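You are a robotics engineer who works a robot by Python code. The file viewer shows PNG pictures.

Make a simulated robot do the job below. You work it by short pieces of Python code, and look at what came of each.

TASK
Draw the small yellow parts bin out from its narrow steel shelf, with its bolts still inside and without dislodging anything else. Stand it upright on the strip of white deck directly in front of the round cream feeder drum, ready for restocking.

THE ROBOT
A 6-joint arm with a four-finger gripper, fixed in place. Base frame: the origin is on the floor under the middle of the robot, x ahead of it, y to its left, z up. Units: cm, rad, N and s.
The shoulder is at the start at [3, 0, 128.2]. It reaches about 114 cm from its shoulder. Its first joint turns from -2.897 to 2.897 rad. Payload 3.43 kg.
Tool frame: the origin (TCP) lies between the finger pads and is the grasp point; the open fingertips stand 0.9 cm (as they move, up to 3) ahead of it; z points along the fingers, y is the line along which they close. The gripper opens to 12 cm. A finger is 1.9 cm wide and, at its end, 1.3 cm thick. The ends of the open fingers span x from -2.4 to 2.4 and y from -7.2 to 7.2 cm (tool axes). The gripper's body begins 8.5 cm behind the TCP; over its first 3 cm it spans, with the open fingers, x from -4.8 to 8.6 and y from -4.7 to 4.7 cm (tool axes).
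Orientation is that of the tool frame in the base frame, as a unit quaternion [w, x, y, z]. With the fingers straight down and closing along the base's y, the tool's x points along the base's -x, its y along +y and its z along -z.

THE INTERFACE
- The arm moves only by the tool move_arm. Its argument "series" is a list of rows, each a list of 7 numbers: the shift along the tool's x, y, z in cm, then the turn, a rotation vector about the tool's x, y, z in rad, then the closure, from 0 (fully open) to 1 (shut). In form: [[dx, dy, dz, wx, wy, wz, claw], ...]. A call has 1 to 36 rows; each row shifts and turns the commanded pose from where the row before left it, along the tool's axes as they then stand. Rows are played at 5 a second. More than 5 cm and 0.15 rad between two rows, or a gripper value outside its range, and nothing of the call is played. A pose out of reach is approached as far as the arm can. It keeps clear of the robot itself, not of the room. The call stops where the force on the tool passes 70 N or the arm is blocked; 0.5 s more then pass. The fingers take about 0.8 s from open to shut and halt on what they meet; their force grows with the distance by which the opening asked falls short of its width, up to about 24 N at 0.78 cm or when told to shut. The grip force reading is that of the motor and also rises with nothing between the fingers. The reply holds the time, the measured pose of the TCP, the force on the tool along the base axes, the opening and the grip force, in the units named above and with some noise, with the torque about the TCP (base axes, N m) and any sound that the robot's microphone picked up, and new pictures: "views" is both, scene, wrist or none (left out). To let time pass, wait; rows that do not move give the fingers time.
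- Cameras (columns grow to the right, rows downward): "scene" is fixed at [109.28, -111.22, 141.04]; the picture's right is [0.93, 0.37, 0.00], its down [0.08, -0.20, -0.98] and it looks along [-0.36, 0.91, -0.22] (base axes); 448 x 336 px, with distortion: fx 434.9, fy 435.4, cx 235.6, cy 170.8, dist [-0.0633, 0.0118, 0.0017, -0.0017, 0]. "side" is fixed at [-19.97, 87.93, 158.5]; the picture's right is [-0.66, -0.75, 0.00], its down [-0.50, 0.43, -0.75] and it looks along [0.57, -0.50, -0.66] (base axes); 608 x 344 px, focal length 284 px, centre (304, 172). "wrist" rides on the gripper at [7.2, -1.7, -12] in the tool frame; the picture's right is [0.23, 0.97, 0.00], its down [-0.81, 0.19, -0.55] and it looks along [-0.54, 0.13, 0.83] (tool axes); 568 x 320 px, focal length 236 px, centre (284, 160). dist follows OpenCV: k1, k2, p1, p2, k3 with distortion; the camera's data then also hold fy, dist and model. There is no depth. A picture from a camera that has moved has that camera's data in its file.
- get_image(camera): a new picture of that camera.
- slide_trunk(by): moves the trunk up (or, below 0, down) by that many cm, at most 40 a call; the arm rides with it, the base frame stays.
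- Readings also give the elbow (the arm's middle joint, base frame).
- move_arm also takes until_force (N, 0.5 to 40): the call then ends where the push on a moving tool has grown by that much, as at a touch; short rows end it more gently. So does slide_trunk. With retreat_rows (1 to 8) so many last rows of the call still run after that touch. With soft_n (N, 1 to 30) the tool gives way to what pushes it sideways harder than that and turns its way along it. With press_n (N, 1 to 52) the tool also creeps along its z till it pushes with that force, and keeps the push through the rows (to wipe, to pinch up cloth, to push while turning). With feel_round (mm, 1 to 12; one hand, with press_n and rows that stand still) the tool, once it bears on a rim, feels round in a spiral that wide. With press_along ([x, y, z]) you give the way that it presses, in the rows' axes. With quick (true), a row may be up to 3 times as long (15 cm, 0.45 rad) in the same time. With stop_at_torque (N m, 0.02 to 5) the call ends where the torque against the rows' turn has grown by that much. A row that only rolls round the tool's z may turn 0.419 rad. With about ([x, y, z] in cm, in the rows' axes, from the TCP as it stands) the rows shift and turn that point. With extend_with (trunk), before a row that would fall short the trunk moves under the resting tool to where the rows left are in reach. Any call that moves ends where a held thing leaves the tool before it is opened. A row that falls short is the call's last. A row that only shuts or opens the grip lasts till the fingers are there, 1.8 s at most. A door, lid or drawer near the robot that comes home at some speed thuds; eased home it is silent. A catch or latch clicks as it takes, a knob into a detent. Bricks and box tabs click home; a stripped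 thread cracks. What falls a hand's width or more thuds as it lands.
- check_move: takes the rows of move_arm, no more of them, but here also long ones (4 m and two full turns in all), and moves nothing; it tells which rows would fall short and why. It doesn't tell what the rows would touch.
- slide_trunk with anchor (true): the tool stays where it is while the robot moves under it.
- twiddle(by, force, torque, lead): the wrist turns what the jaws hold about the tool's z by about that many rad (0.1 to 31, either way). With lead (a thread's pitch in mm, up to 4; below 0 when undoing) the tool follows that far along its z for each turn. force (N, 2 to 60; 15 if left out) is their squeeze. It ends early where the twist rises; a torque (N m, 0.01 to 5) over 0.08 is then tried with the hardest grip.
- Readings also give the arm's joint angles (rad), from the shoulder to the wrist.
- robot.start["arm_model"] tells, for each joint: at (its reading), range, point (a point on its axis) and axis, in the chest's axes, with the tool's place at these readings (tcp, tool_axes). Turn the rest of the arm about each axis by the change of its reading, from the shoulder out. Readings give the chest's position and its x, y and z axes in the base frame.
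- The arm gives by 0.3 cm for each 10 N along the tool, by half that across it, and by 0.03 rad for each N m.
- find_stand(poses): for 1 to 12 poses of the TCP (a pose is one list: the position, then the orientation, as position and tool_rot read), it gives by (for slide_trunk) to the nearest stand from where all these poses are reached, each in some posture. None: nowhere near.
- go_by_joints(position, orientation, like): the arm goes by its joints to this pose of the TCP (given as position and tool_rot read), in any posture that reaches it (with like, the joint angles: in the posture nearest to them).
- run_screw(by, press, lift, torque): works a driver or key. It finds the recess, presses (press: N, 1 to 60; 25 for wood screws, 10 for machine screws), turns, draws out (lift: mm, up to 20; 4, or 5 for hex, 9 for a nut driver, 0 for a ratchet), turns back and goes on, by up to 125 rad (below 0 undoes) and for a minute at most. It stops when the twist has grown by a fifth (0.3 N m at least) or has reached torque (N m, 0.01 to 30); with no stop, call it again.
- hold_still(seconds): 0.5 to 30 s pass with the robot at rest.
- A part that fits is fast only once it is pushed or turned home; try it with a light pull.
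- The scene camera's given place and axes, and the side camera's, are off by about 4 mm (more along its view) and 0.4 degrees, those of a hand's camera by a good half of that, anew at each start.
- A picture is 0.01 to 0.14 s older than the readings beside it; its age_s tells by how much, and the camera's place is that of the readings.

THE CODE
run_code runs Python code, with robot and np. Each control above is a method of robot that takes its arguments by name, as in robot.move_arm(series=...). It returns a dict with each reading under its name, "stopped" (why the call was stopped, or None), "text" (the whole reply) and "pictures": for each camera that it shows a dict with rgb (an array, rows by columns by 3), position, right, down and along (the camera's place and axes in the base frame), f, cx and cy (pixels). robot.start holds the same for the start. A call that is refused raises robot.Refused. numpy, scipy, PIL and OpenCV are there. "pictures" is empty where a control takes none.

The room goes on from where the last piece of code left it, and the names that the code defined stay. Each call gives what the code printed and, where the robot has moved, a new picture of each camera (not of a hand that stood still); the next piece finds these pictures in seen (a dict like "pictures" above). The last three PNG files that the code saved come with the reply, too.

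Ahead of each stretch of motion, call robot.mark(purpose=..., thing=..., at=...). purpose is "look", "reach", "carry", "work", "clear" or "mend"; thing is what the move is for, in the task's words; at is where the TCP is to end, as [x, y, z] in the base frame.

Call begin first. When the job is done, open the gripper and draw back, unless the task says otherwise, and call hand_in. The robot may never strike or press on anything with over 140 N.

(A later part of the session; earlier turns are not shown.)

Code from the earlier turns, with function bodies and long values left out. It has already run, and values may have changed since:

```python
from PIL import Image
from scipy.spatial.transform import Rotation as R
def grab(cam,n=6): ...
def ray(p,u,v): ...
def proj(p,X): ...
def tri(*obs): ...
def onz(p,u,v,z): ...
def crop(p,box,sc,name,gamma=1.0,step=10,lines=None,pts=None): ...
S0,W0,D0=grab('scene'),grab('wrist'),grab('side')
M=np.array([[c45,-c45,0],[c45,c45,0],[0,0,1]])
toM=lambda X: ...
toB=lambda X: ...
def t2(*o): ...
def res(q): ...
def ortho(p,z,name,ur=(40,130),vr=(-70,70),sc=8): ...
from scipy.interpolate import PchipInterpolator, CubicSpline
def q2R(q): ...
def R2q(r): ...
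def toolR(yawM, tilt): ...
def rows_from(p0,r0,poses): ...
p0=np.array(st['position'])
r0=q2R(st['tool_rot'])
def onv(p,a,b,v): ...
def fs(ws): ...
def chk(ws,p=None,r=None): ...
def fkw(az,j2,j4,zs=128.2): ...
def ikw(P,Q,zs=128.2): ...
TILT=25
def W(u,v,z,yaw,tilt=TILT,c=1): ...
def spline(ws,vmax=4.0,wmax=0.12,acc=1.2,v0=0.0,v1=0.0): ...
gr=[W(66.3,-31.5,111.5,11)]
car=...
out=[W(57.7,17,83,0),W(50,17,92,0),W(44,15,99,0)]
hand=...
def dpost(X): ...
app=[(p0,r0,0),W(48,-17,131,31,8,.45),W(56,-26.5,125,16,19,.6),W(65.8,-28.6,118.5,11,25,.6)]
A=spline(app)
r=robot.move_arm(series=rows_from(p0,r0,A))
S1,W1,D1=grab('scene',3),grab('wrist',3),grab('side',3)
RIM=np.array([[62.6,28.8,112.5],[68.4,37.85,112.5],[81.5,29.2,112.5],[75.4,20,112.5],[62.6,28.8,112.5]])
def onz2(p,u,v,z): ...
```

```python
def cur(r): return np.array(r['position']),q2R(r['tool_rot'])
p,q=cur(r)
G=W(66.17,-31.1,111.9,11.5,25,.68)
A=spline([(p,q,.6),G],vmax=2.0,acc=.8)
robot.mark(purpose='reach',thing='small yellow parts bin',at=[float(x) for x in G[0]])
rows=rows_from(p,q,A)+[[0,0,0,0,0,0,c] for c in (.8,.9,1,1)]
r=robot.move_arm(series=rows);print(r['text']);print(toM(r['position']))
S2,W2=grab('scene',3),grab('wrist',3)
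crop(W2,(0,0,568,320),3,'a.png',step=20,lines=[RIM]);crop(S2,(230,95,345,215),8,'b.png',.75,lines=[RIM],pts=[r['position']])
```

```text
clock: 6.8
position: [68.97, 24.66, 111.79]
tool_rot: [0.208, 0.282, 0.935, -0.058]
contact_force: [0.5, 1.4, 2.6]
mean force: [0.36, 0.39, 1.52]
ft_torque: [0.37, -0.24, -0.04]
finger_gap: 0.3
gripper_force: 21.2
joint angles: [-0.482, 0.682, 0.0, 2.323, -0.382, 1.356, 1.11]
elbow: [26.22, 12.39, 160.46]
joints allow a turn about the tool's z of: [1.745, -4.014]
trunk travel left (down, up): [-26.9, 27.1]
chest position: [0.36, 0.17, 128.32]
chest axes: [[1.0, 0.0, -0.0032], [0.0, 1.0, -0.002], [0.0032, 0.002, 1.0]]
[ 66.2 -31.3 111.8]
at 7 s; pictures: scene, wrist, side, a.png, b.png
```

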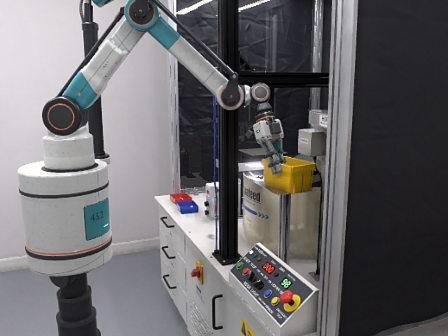

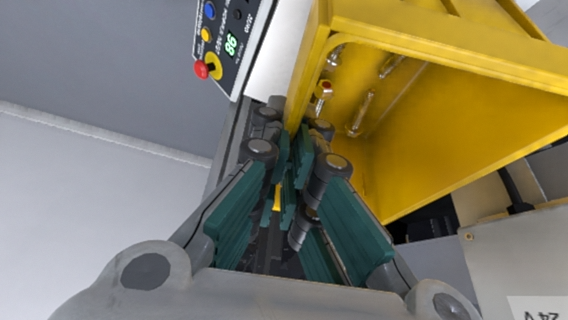

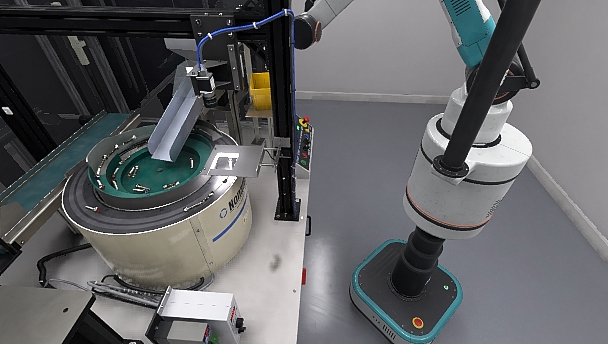

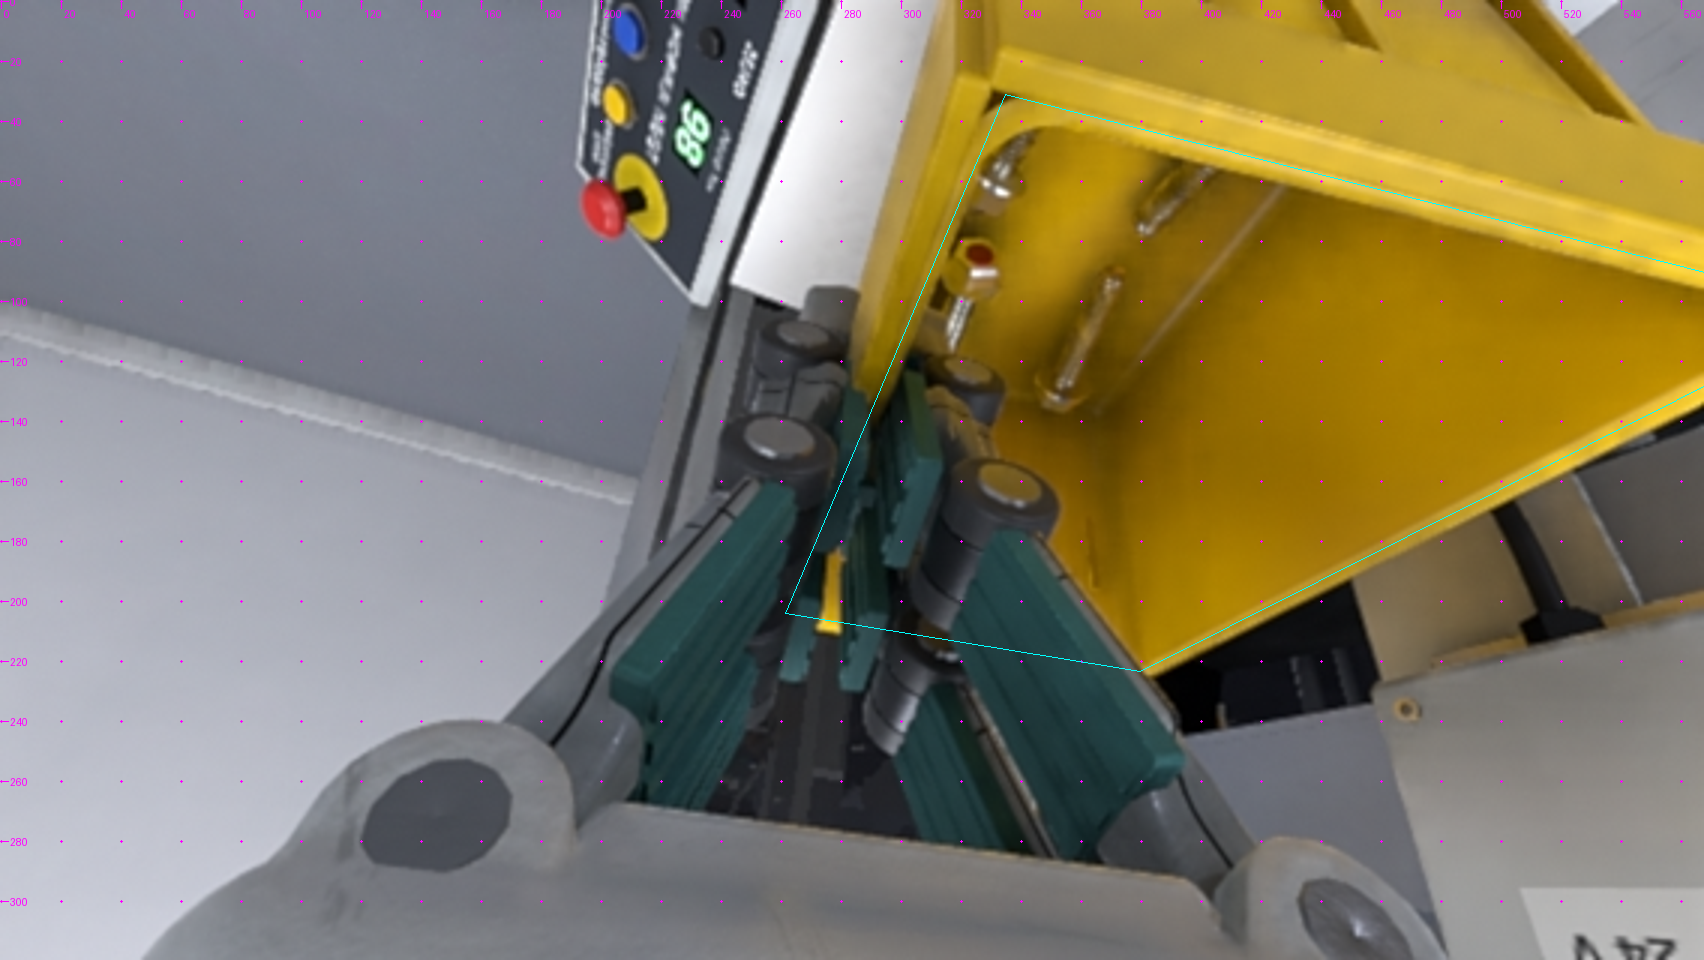

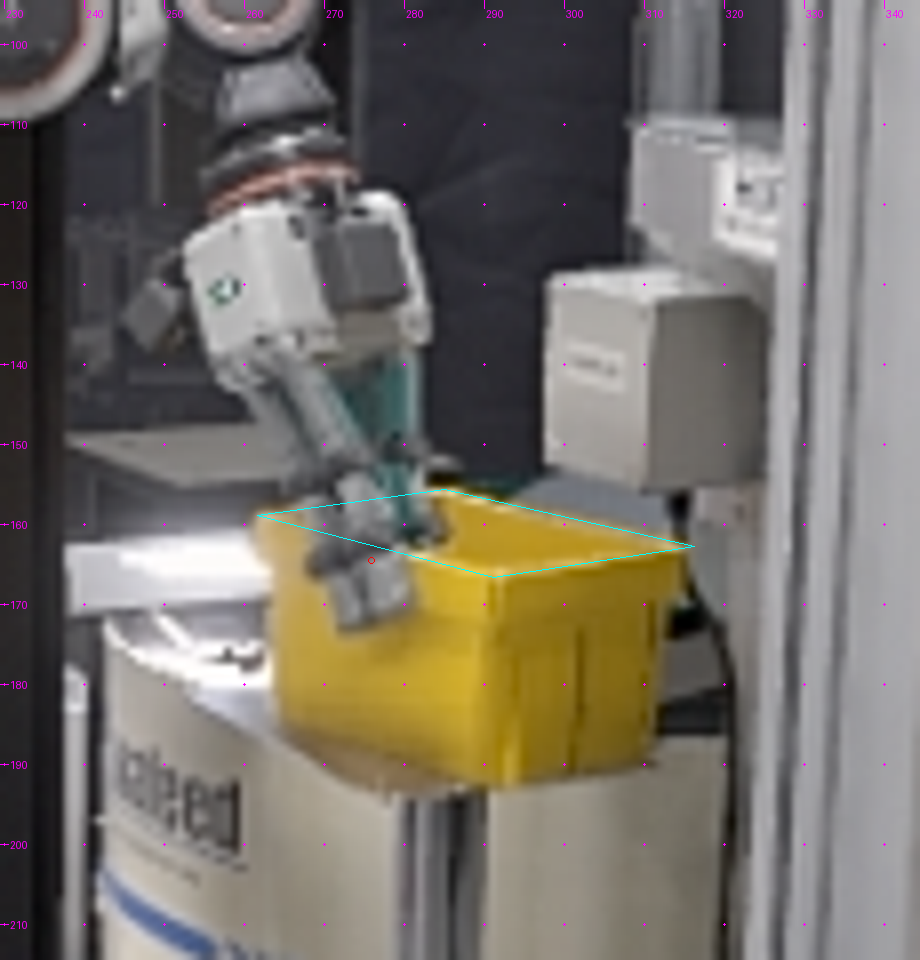

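```python
p,q=cur(r);pG,qG=p.copy(),q
T=(toB([64.2,-31.6,114.3]),q,1)
A=spline([(p,q,1),(toB([65.9,-31.35,113.2]),q,1),T],vmax=1.0,acc=.5)
robot.mark(purpose='carry',thing='small yellow parts bin',at=[float(x) for x in T[0]])
r=robot.move_arm(series=rows_from(p,q,A));print(r['text']);print(toM(r['position']))
S3,W3,D3=grab('scene',3),grab('wrist',3),grab('side',3)
crop(W3,(0,0,568,320),3,'a.png',step=20);crop(S3,(230,95,345,215),9,'b.png',.75,lines=[RIM+np.array(r['position'])-pG],pts=[r['position']])
```

```text
clock: 8.4
position: [67.86, 23.02, 114.47]
tool_rot: [0.206, 0.281, 0.935, -0.065]
contact_force: [0.1, -0.4, -1.8]
ft_torque: [-0.05, 0.06, 0.02]
finger_gap: 0.3
gripper_force: 20.8
joint angles: [-0.471, 0.614, 0.0, 2.295, -0.387, 1.363, 1.096]
elbow: [24.32, 10.8, 162.3]
joints allow a turn about the tool's z of: [1.92, -4.014]
trunk travel left (down, up): [-26.9, 27.1]
chest position: [0.36, 0.15, 128.13]
chest axes: [[1.0, 0.0, -0.0033], [0.0, 1.0, -0.002], [0.0033, 0.002, 1.0]]
[ 64.3 -31.7 114.5]
at 8 s; pictures: scene, wrist, side, a.png, b.png
```

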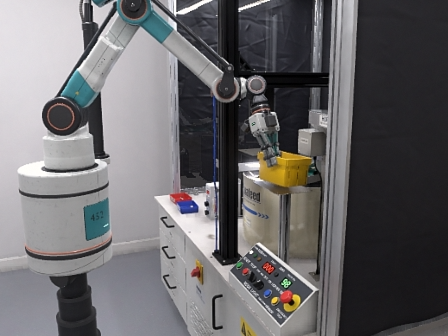

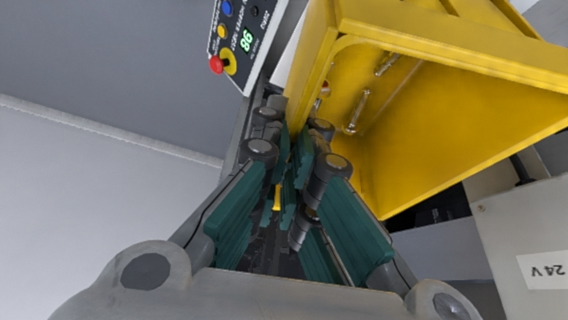

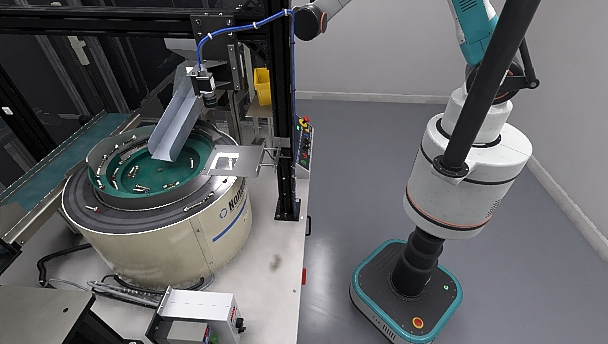

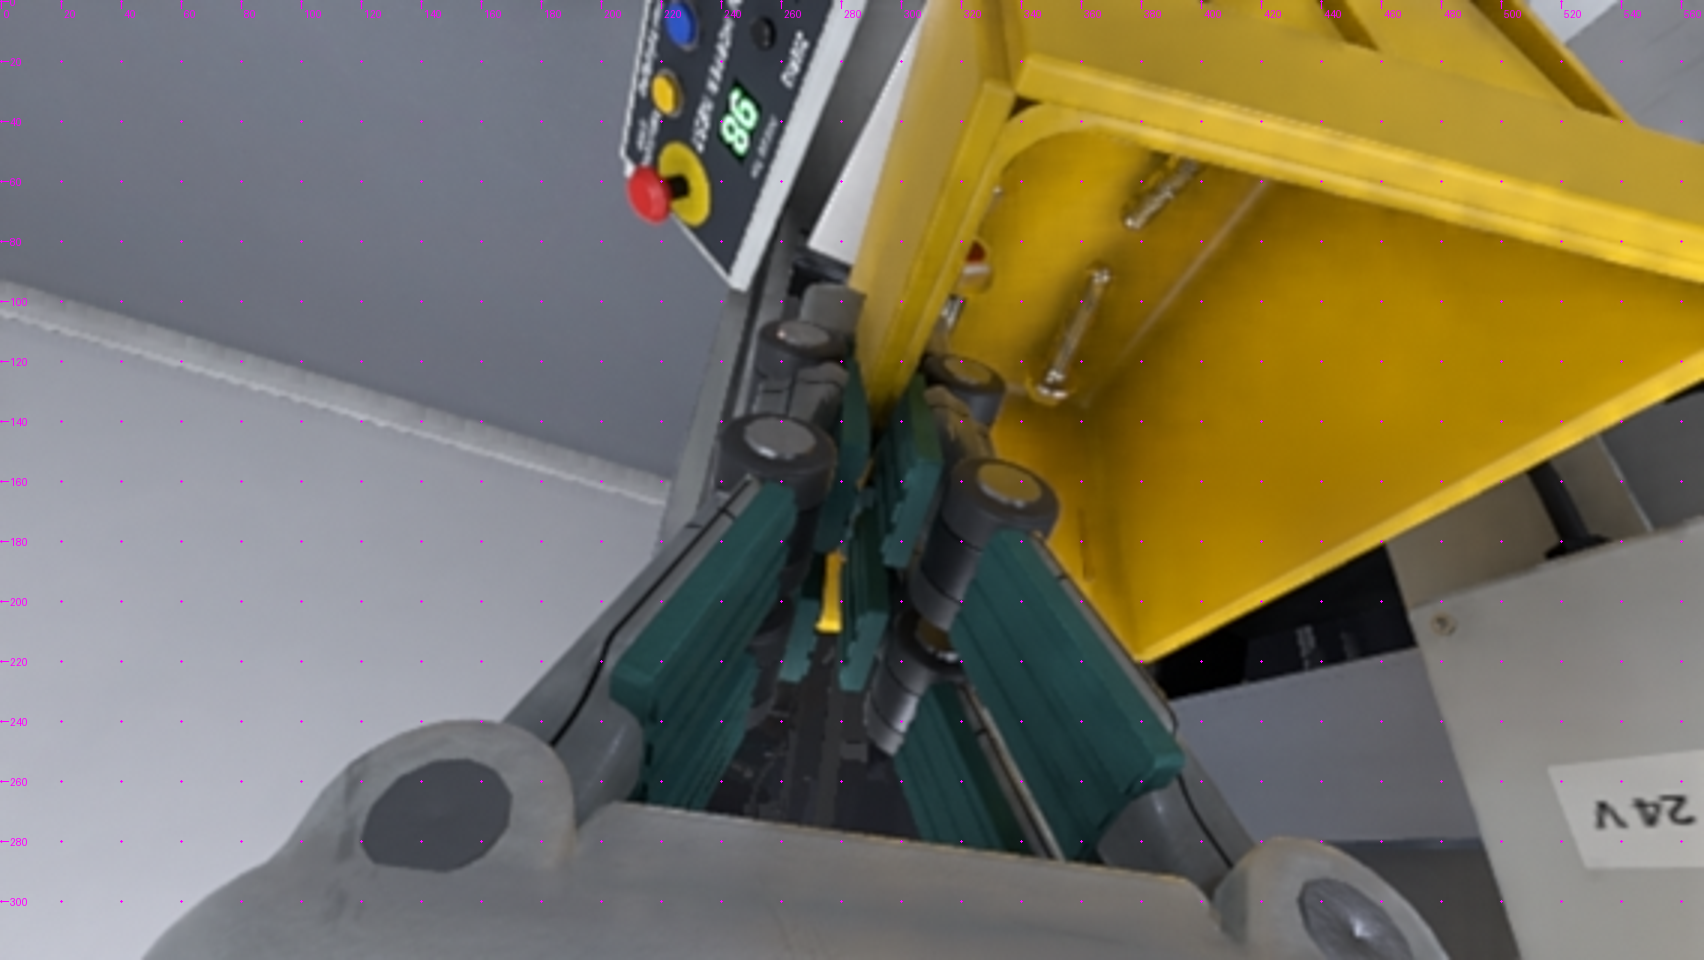

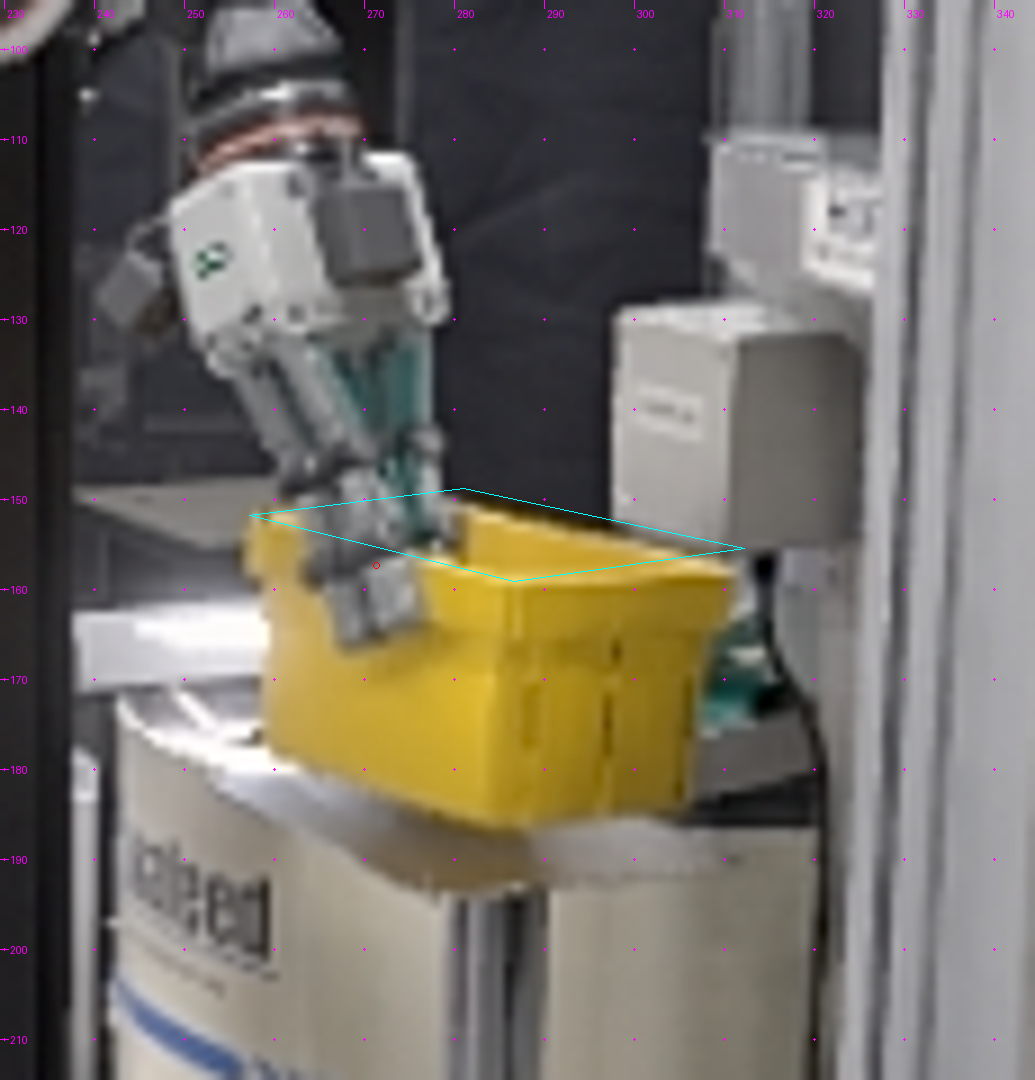

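```python
def WL(u,v,z,yaw,lev=3.2,c=1):
    a=np.radians(45+yaw+90);l=np.array([np.cos(a),np.sin(a),0])
    return (toB([u,v,z]),R.from_rotvec(-np.radians(lev)*l)*toolR(yaw,TILT),c)
p,q=cur(r)
# bin outline in tool axes
Q0=WL(0,0,0,0)[1]
bp=[[n,l,z] for z in(0.8,-8.7) for n in np.linspace(-.3,10.9,5) for l in np.linspace(-8,8,7)]
binT=Q0.inv().apply(toB(bp))
def dbox(X,lo,hi):
    m=X@M;return np.linalg.norm(np.maximum(0,np.maximum(np.array(lo)-m,m-np.array(hi))),axis=1).min()
car=[(p,q,1),WL(55,-32.5,114.5,3,2.5),WL(45.5,-29.5,112,-18),WL(39.3,-20,105.5,-41),WL(38.8,-9,103.3,-48),WL(38.5,2,102.3,-46),WL(41.5,12,99,-30),WL(48.3,16.3,93,-10),WL(55,16.2,85.3,0),WL(58.2,15.7,78.8,0)]
A=spline(car,vmax=3.2,wmax=.11,acc=.8);print(len(A))
for a in A:
    X=a[0]+a[1].apply(np.r_[binT,hand])
    print(toM(a[0]),ikw(a[0],a[1]),'post %.1f shelf %.1f bracket %.1f'%(dpost(X),dbox(X,[63.6,-37,68],[77.4,-18,103.1]),dbox(X,[60.3,0,100],[83,16,105])))
print(chk(A+[WL(58.2,15.7,76,0)],p,q))
```

```text
34
[ 63.8 -31.8 114.5] [ 26.9  35.5 131.7] post 10.8 shelf 2.0 bracket 21.9
[ 62.5 -32.1 114.5] [ 26.3  34.3 132.7] post 10.9 shelf 2.1 bracket 22.3
[ 60.5 -32.3 114.5] [ 25.5  32.5 134.2] post 11.2 shelf 2.2 bracket 22.8
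[ 57.7 -32.5 114.5] [ 24.5  30.  136.2] post 11.5 shelf 2.4 bracket 23.4
[ 54.5 -32.5 114.5] [ 23.5  27.4 138.3] post 11.7 shelf 2.6 bracket 24.1
[ 51.4 -32.  114.1] [ 23.1  25.5 140.6] post 11.6 shelf 2.4 bracket 24.5
[ 48.7 -31.1 113.3] [ 23.4  24.7 143.1] post 11.4 shelf 3.2 bracket 24.6
[ 46.3 -30.  112.4] [ 24.   24.5 145.6] post 11.1 shelf 4.7 bracket 24.3
[ 44.2 -28.5 111.2] [ 24.9  24.9 148.5] post 10.7 shelf 6.3 bracket 23.2
[ 42.4 -26.6 109.6] [ 26.4  26.2 152.1] post 10.0 shelf 7.8 bracket 21.5
[ 40.8 -24.4 107.9] [ 28.3  28.  155.9] post 9.1 shelf 9.3 bracket 19.8
[ 39.7 -21.9 106.3] [ 30.8  29.9 159.3] post 7.8 shelf 10.4 bracket 18.0
[ 39.2 -19.  105.2] [ 34.   31.6 161.8] post 6.0 shelf 10.9 bracket 16.1
[ 39.  -15.9 104.4] [ 37.6  32.7 163.2] post 4.1 shelf 11.2 bracket 14.5
[ 38.9 -12.8 103.8] [ 41.4  33.7 164.3] post 3.2 shelf 11.7 bracket 13.4
[ 38.8  -9.7 103.4] [ 45.4  34.5 165.1] post 3.2 shelf 12.8 bracket 11.7
[ 38.7  -6.5 103. ] [ 49.5  35.1 165.6] post 3.3 shelf 14.6 bracket 10.7
[ 38.6  -3.4 102.8] [ 53.8  35.6 165.8] post 3.5 shelf 16.8 bracket 10.4
[ 38.5  -0.2 102.6] [ 58.   36.2 165.7] post 3.8 shelf 19.2 bracket 8.9
[ 38.5   2.9 102.2] [ 62.1  37.2 165.5] post 3.7 shelf 21.6 bracket 8.4
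[ 39.    6.  101.5] [ 66.1  38.9 165.2] post 3.3 shelf 23.4 bracket 7.8
[ 39.9   8.8 100.5] [ 69.9  41.  164.8] post 4.8 shelf 24.2 bracket 6.9
[41.2 11.5 99.3] [ 73.1  43.6 164.4] post 5.6 shelf 24.2 bracket 5.7
[42.8 13.5 97.8] [ 75.2  46.6 164.2] post 5.0 shelf 24.3 bracket 4.5
[44.7 15.  96.2] [ 76.4  49.8 163.9] post 3.2 shelf 24.6 bracket 4.7
[47.  16.1 94.2] [ 76.9  53.2 163.8] post 2.3 shelf 25.1 bracket 5.4
[49.2 16.3 92. ] [ 76.4  56.8 164. ] post 3.3 shelf 25.3 bracket 7.1
[51.4 16.3 89.8] [ 75.6  60.4 164.2] post 4.0 shelf 25.6 bracket 4.8
[53.5 16.2 87.4] [ 74.7  64.2 164.2] post 4.6 shelf 26.1 bracket 3.6
[55.3 16.2 84.8] [ 73.9  68.2 163.9] post 4.7 shelf 26.2 bracket 2.5
[56.7 16.  82.3] [ 73.1  71.9 163.6] post 4.5 shelf 26.0 bracket 2.7
[57.6 15.9 80.4] [ 72.6  74.6 163.4] post 4.4 shelf 25.9 bracket 4.1
[58.  15.7 79.3] [ 72.3  76.3 163.3] post 4.2 shelf 25.7 bracket 5.2
[58.2 15.7 78.8] [ 72.2  77.  163.3] post 4.2 shelf 25.7 bracket 5.4
every row is in reach
at 8 s; pictures: scene, wrist, side
```

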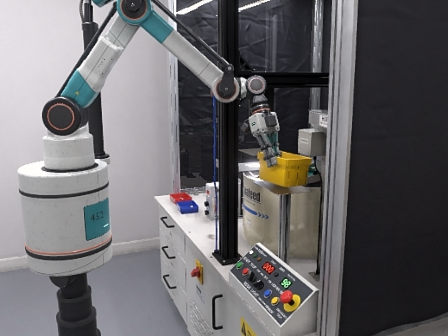

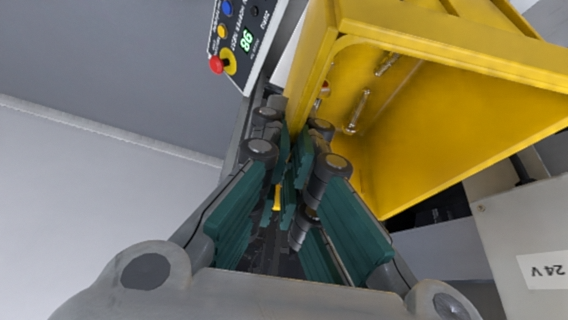

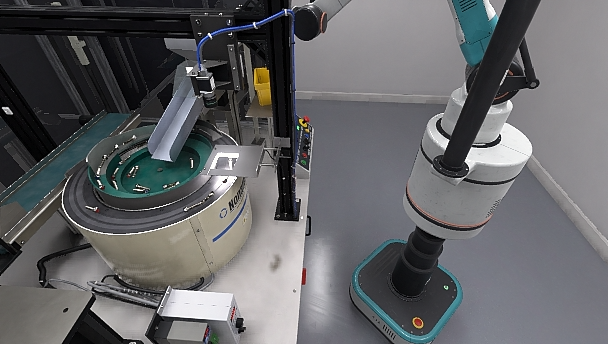

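```python
car=[(p,q,1),WL(55,-32.7,114.8,3,2.5),WL(45.5,-30,112.2,-19),WL(38.3,-20,106,-44),WL(37.8,-9,103.7,-52),WL(37.7,3,102.5,-50),WL(40.7,13.3,99,-33),WL(47.5,18.3,93,-12),WL(54.7,17.5,85,0),WL(58.2,15.7,78.8,0)]
A=spline(car,vmax=3.25,wmax=.115,acc=.8);print(len(A))
cl=[]
for a in A:
    X=a[0]+a[1].apply(np.r_[binT,hand])
    cl.append((dpost(X),dbox(X,[63.6,-37,68],[77.4,-18,103.1]),dbox(X,[60.3,0,100],[83,16,105]),167-ikw(a[0],a[1])[2]))
cl=np.min(cl,0);print(cl)
tx=chk(A,p,q);print(tx)
if len(A)<=36 and tx.startswith('every') and cl[0]>3.4 and cl[1]>1.8 and cl[2]>3:
    robot.mark(purpose='carry',thing='small yellow parts bin',at=[float(x) for x in toB([58.2,15.7,76.9])])
    r=robot.move_arm(series=rows_from(p,q,A));print(r['text']);print(toM(r['position']))
    S4,W4,D4=grab('scene',3),grab('wrist',3),grab('side',3)
    crop(W4,(0,0,568,320),3,'a.png',step=20);crop(S4,(150,130,290,280),7,'b.png',.85,pts=[r['position']]);crop(D4,(190,130,350,310),6,'c.png',.85,pts=[r['position']])
```

```text
35
[3.74547473 2.07379537 3.5088145  1.3       ]
every row is in reach
clock: 15.7
position: [29.95, 52.01, 78.64]
tool_rot: [0.209, 0.38, 0.899, -0.058]
contact_force: [0.1, 0.2, -0.9]
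ft_torque: [-0.05, 0.09, 0.04]
finger_gap: 0.3
gripper_force: 21.4
joint angles: [-1.258, 1.333, 0.0, 2.862, -0.412, 1.717, 2.026]
elbow: [15.46, 38.41, 138.21]
joints allow a turn about the tool's z of: [0.873, -4.887]
trunk travel left (down, up): [-26.9, 27.1]
chest position: [0.24, 0.5, 128.19]
chest axes: [[1.0, 0.0, -0.0016], [0.0, 1.0, -0.004], [0.0016, 0.004, 1.0]]
[58.  15.6 78.6]
at 16 s; pictures: scene, wrist, side, a.png, b.png, c.png
```

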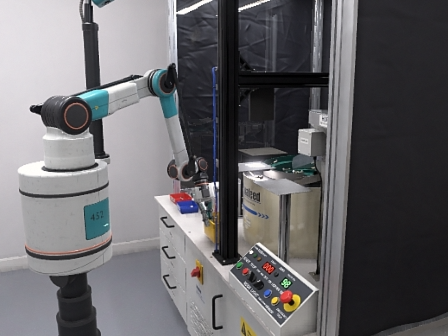

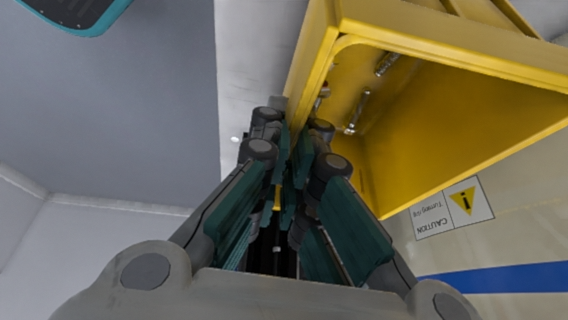

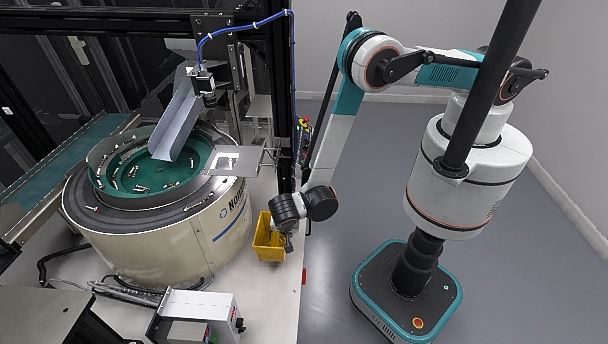

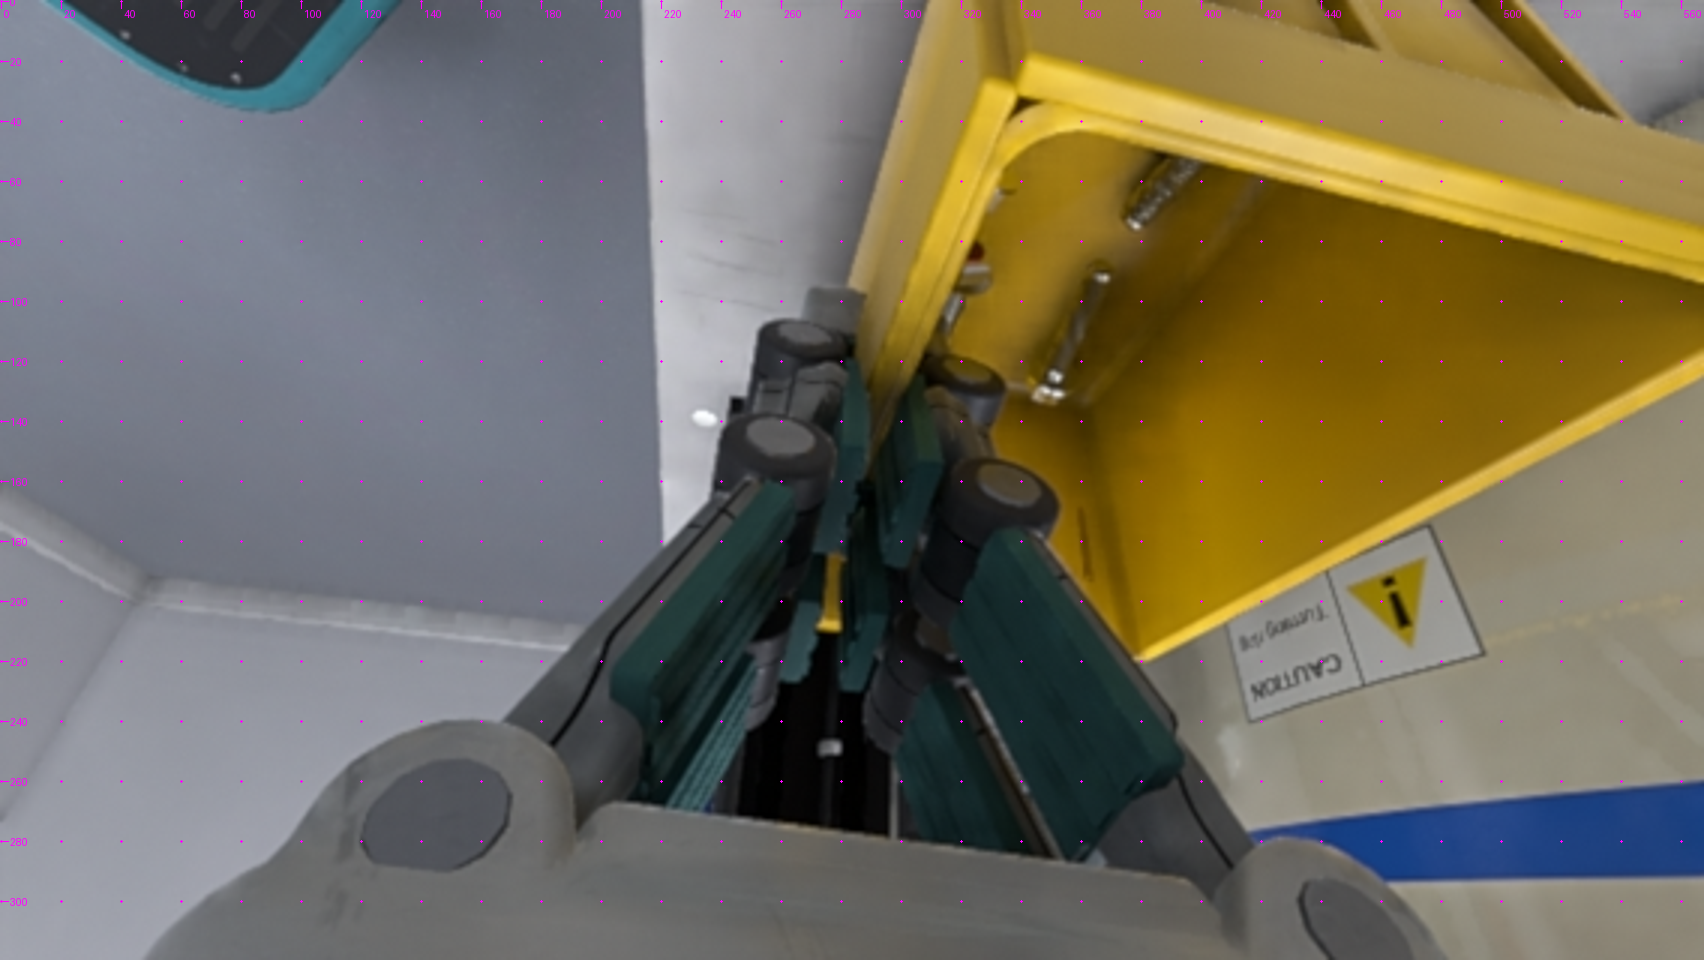

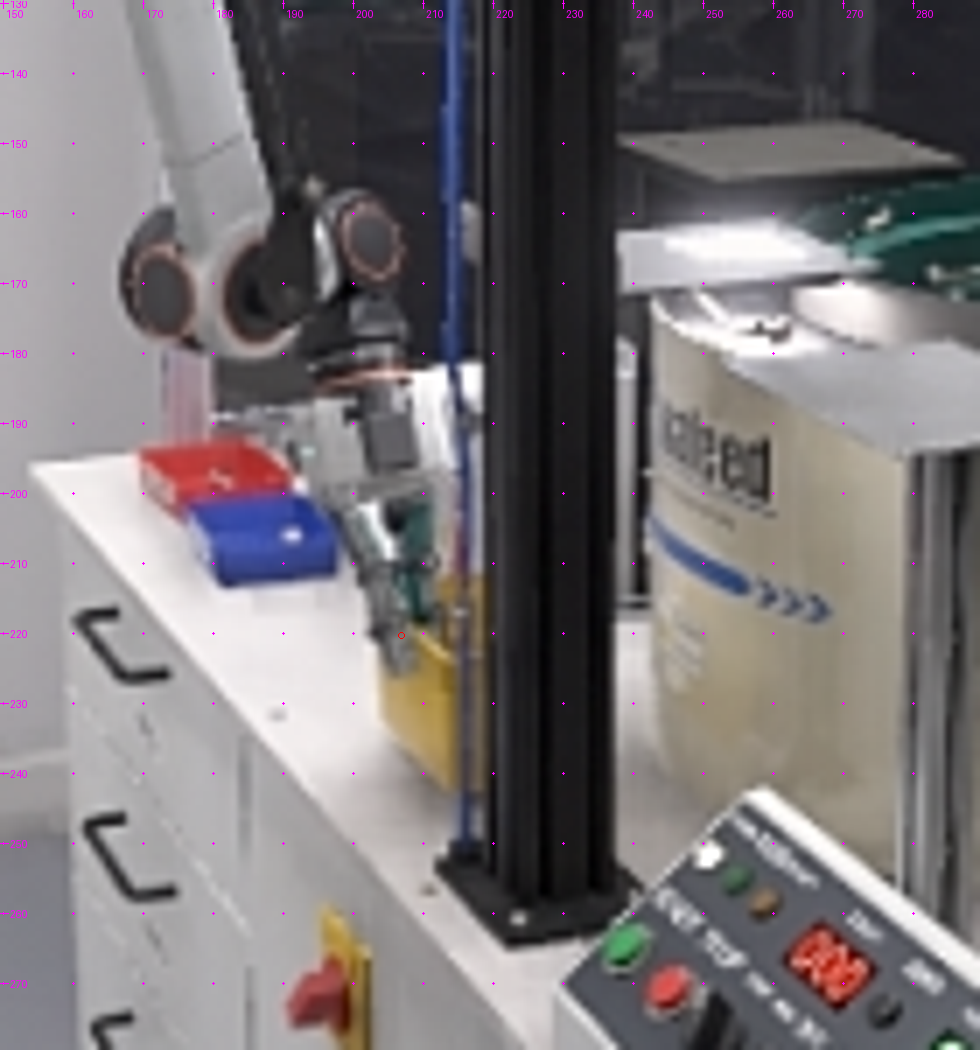

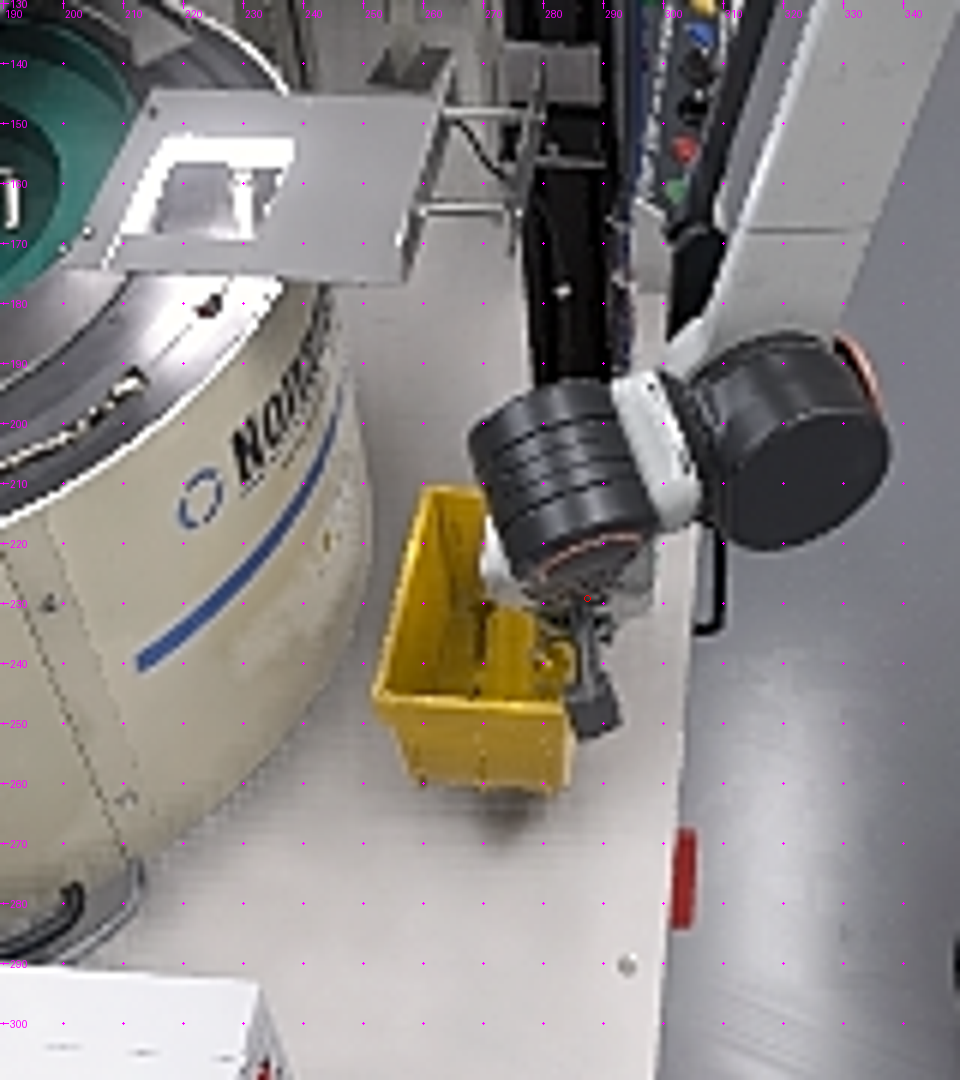

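```python
p,q=cur(r)
dz=np.cumsum([.4,.4,.3,.2,.15,.15,.15,.15,.15,.15,.15,.15,.15])
A=[(p-[0,0,d],q,1) for d in dz]
print(chk(A,p,q))
robot.mark(purpose='carry',thing='small yellow parts bin',at=[float(p[0]),float(p[1]),76.8])
r=robot.move_arm(series=rows_from(p,q,A),until_force=3);print(r['text']);print(toM(r['position']))
```

```text
every row is in reach
clock: 18.6
position: [30.1, 52.39, 76.56]
tool_rot: [0.211, 0.379, 0.899, -0.056]
contact_force: [0.1, -0.1, -1.3]
ft_torque: [0.04, 0.04, 0.02]
finger_gap: 0.3
gripper_force: 20.8
joint angles: [-1.262, 1.386, 0.0, 2.871, -0.415, 1.714, 2.032]
elbow: [15.13, 39.04, 135.84]
joints allow a turn about the tool's z of: [0.873, -4.887]
trunk travel left (down, up): [-26.9, 27.1]
chest position: [0.23, 0.49, 128.18]
chest axes: [[1.0, 0.0, -0.0016], [0.0, 1.0, -0.004], [0.0016, 0.004, 1.0]]
stopped in row 12: the force on the tool changed by as much as was asked; the commanded pose now lies on the row's line, as far along as the tool got
[58.3 15.8 76.6]
at 19 s; pictures: scene, wrist, side
```

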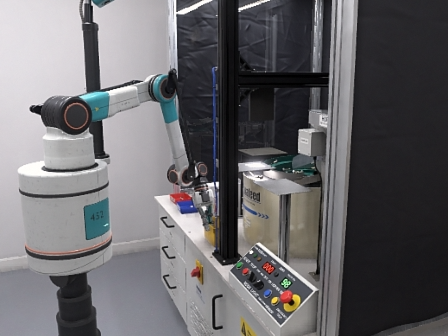

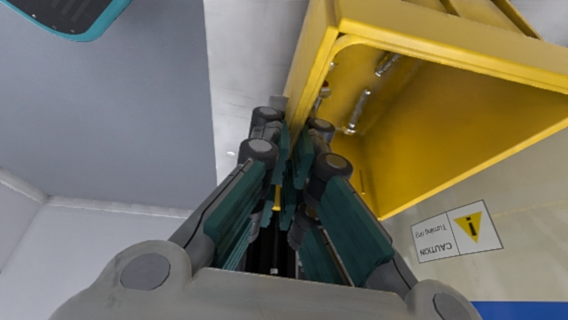

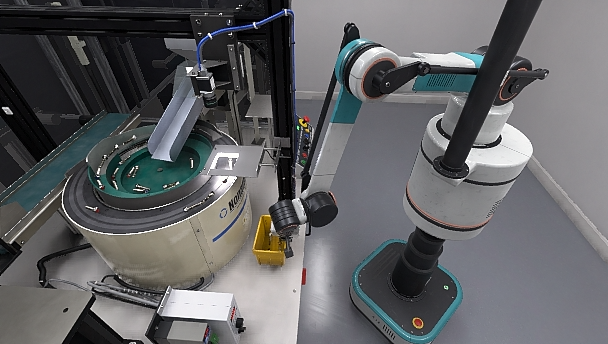

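```python
p,q=cur(r)
ws=[(p,q,.66),(toB([58.1,18.3,83]),q,.66),(toB([54,20,89]),q,.5),(toB([47,20.5,96]),q,0)]
A=spline(ws,vmax=3.2,acc=.9)
tx=chk(A,p,q);print(len(A),tx)
cl=[]
for a in A:
    g=6*(1-a[2])+2.5
    X=a[0]+a[1].apply(np.r_[hand,[[x,y,z] for x in(-2.4,2.4) for y in(-g,g) for z in (3,-5)]])
    cl.append((dpost(X),dbox(X,[60.3,0,100],[83,16,105])))
print(np.min(cl,0))
if tx.startswith('every') and np.min(cl)>3:
    robot.mark(purpose='clear',thing='small yellow parts bin',at=[float(x) for x in A[-1][0]])
    r=robot.move_arm(series=[[0,0,0,0,0,0,.66]]+rows_from(p,q,A));print(r['text']);print(toM(r['position']))
    S5,W5,D5=grab('scene',3),grab('wrist',3),grab('side',3)
    crop(W5,(0,0,568,320),3,'a.png',step=20);crop(S5,(140,100,350,336),4,'b.png',.85,step=20);crop(D5,(220,180,320,290),9,'c.png',.8)
```

```text
12 every row is in reach
[8.99478212 4.03764362]
clock: 22.2
position: [18.64, 47.54, 95.88]
tool_rot: [0.211, 0.378, 0.9, -0.058]
contact_force: [-0.1, -0.4, 0.4]
ft_torque: [0.05, 0.0, 0.0]
finger_gap: 11.98
gripper_force: 0.1
joint angles: [-1.433, 0.881, 0.0, 2.826, -0.387, 1.785, 2.189]
elbow: [7.36, 31.81, 154.66]
joints allow a turn about the tool's z of: [0.698, -5.061]
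trunk travel left (down, up): [-26.9, 27.1]
chest position: [0.11, 0.43, 128.03]
chest axes: [[1.0, 0.0, -0.0009], [0.0, 1.0, -0.0035], [0.0009, 0.0035, 1.0]]
[46.8 20.4 95.9]
at 22 s; pictures: scene, wrist, side, a.png, b.png, c.png
```

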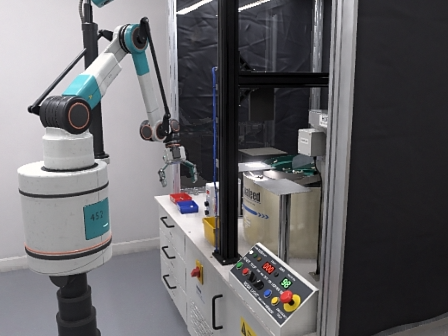

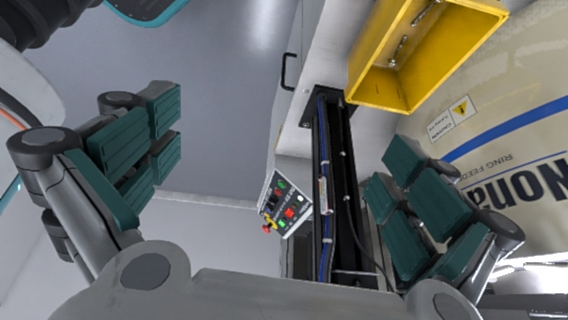

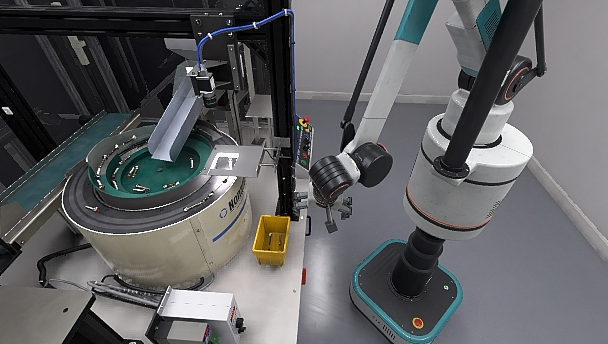

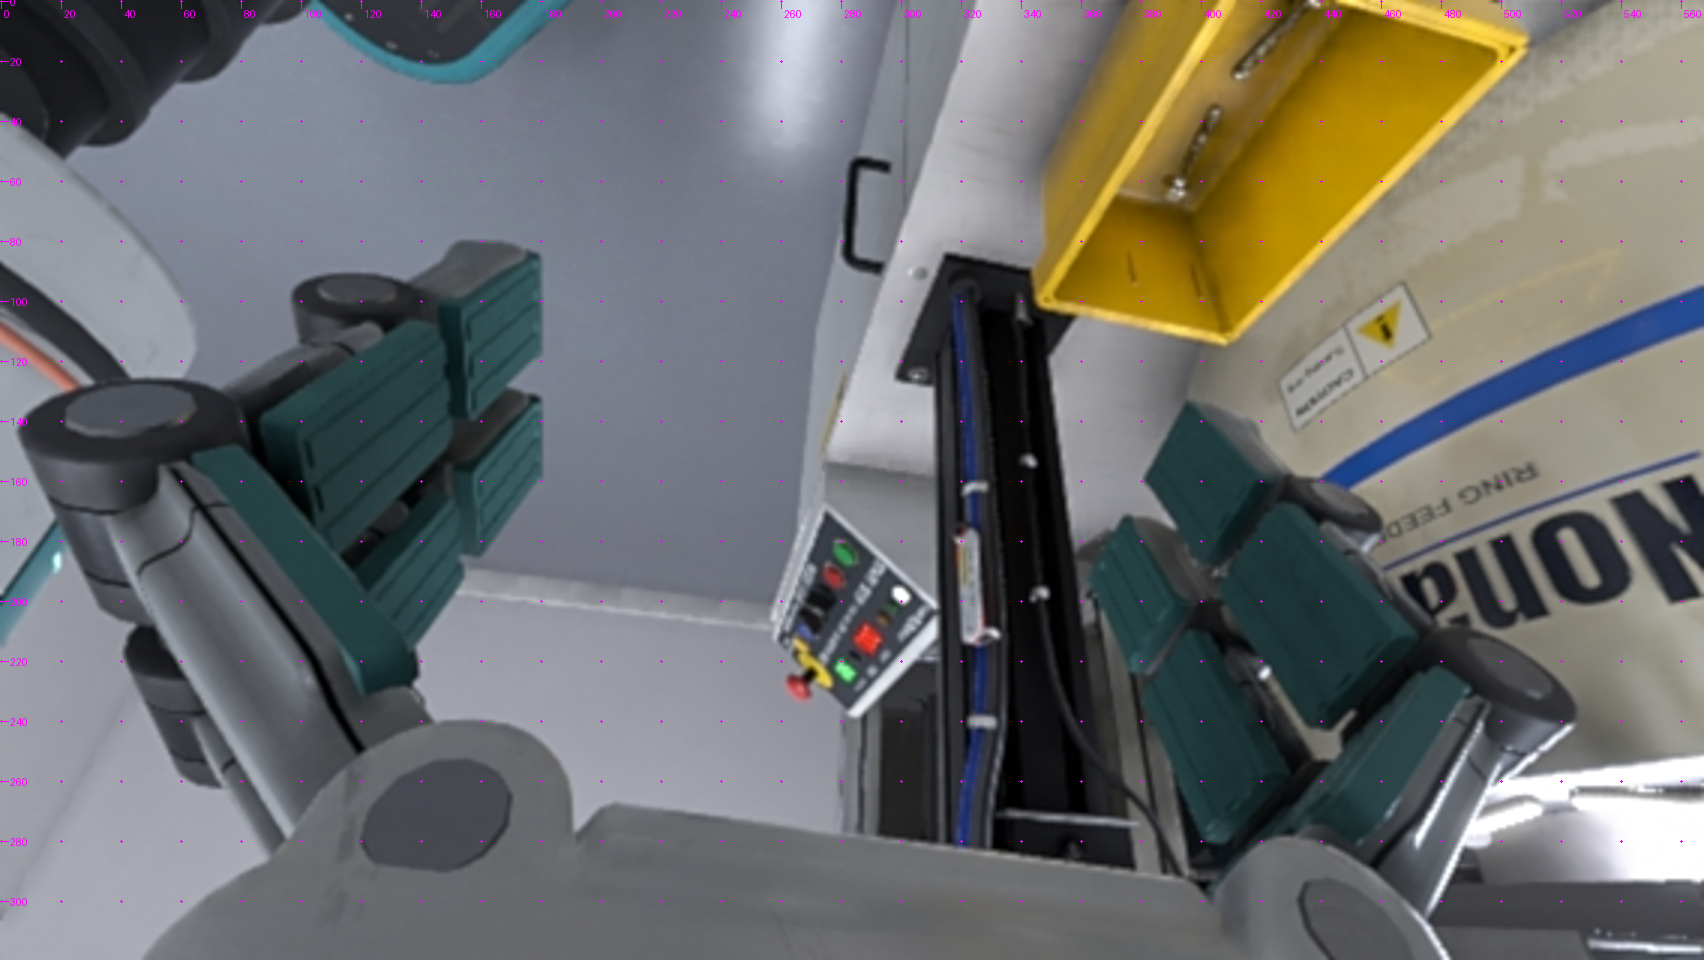

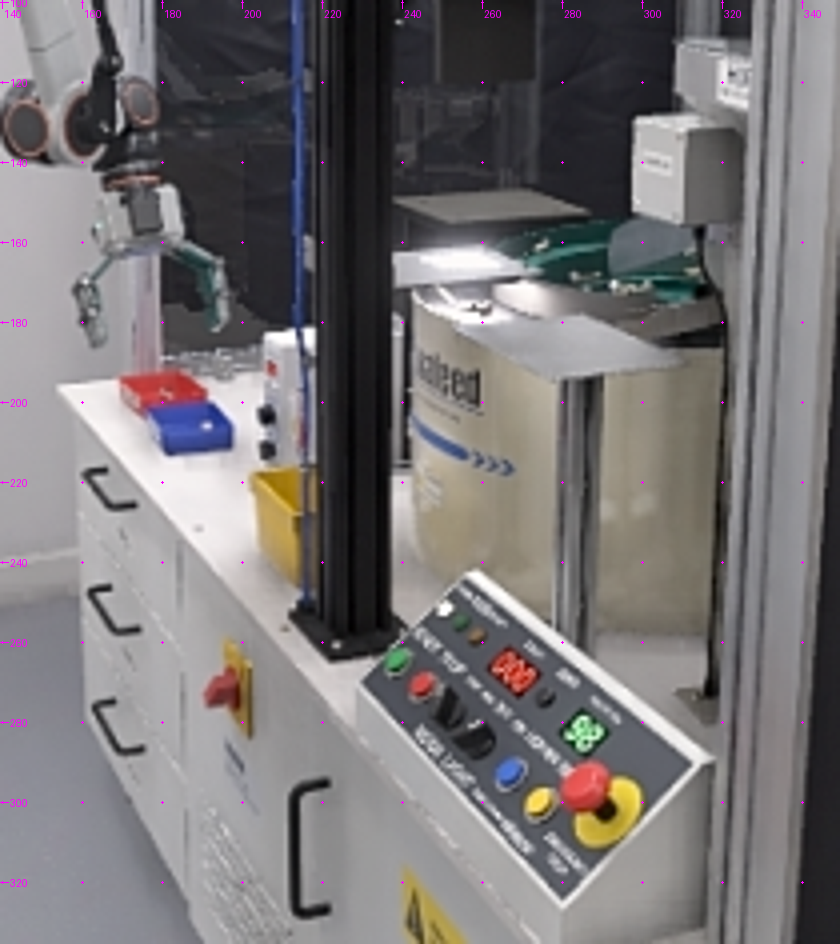

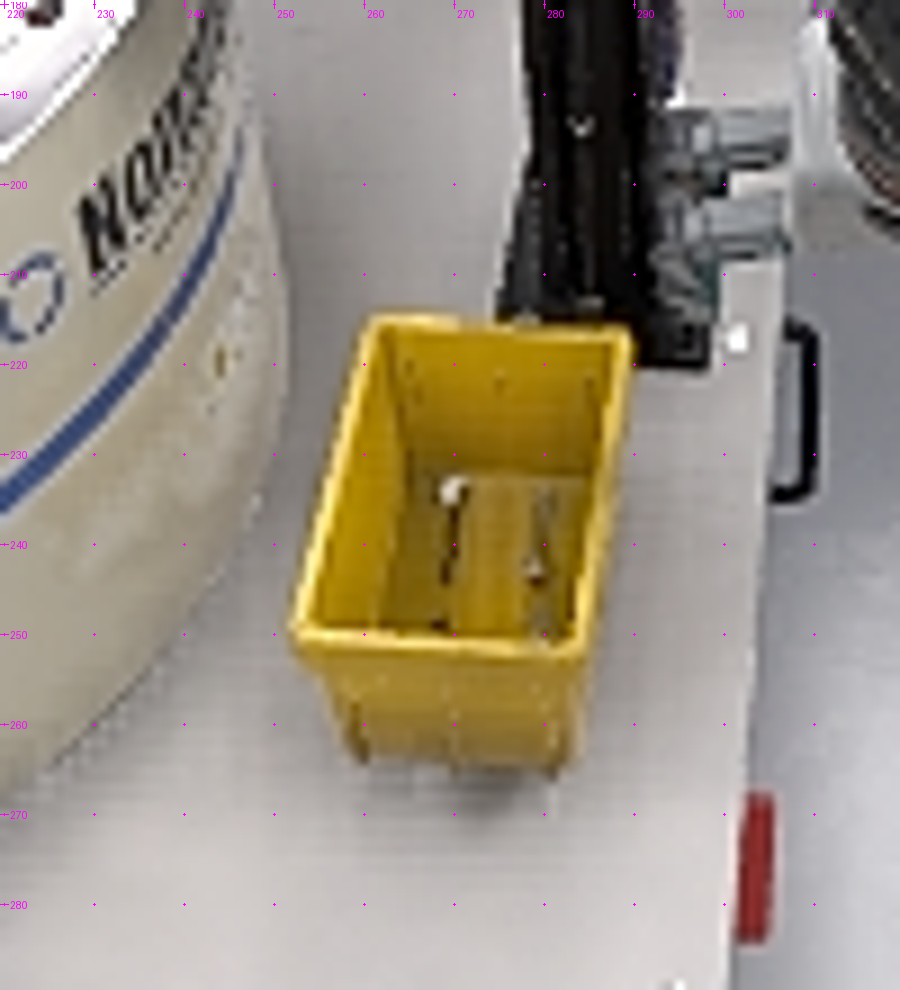

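```python
print(t2((W5,344,101),(D5,289.8,216)),t2((W5,409,115),(D5,260,214.5)),t2((W5,510,13),(D5,251.5,250.5)),t2((S5,202,217.5),(D5,285,252.7)))
d1=np.abs(S5['rgb'].astype(int)-S0['rgb']).max(2);d2=np.abs(D5['rgb'].astype(int)-D0['rgb']).max(2)
im=np.zeros((344,1056));im[:336,:448]=d1;im[:,448:]=d2
Image.fromarray(np.clip(im*3,0,255).astype(np.uint8)).resize((1584,516)).save('a.png')
```

```text
(array([57.9,  8.1, 76.8]), [[-0.0, 0.0], [-0.0, 0.0]]) (array([69.2,  8.1, 76.9]), [[0.3, -0.6], [0.0, -0.3]]) (array([68.9, 24. , 77.1]), [[-0.1, 0.6], [0.0, 0.1]]) (array([58.2, 24. , 77.2]), [[-0.7, 0.2], [-1.0, -0.4]])
at 22 s; pictures: a.png
```

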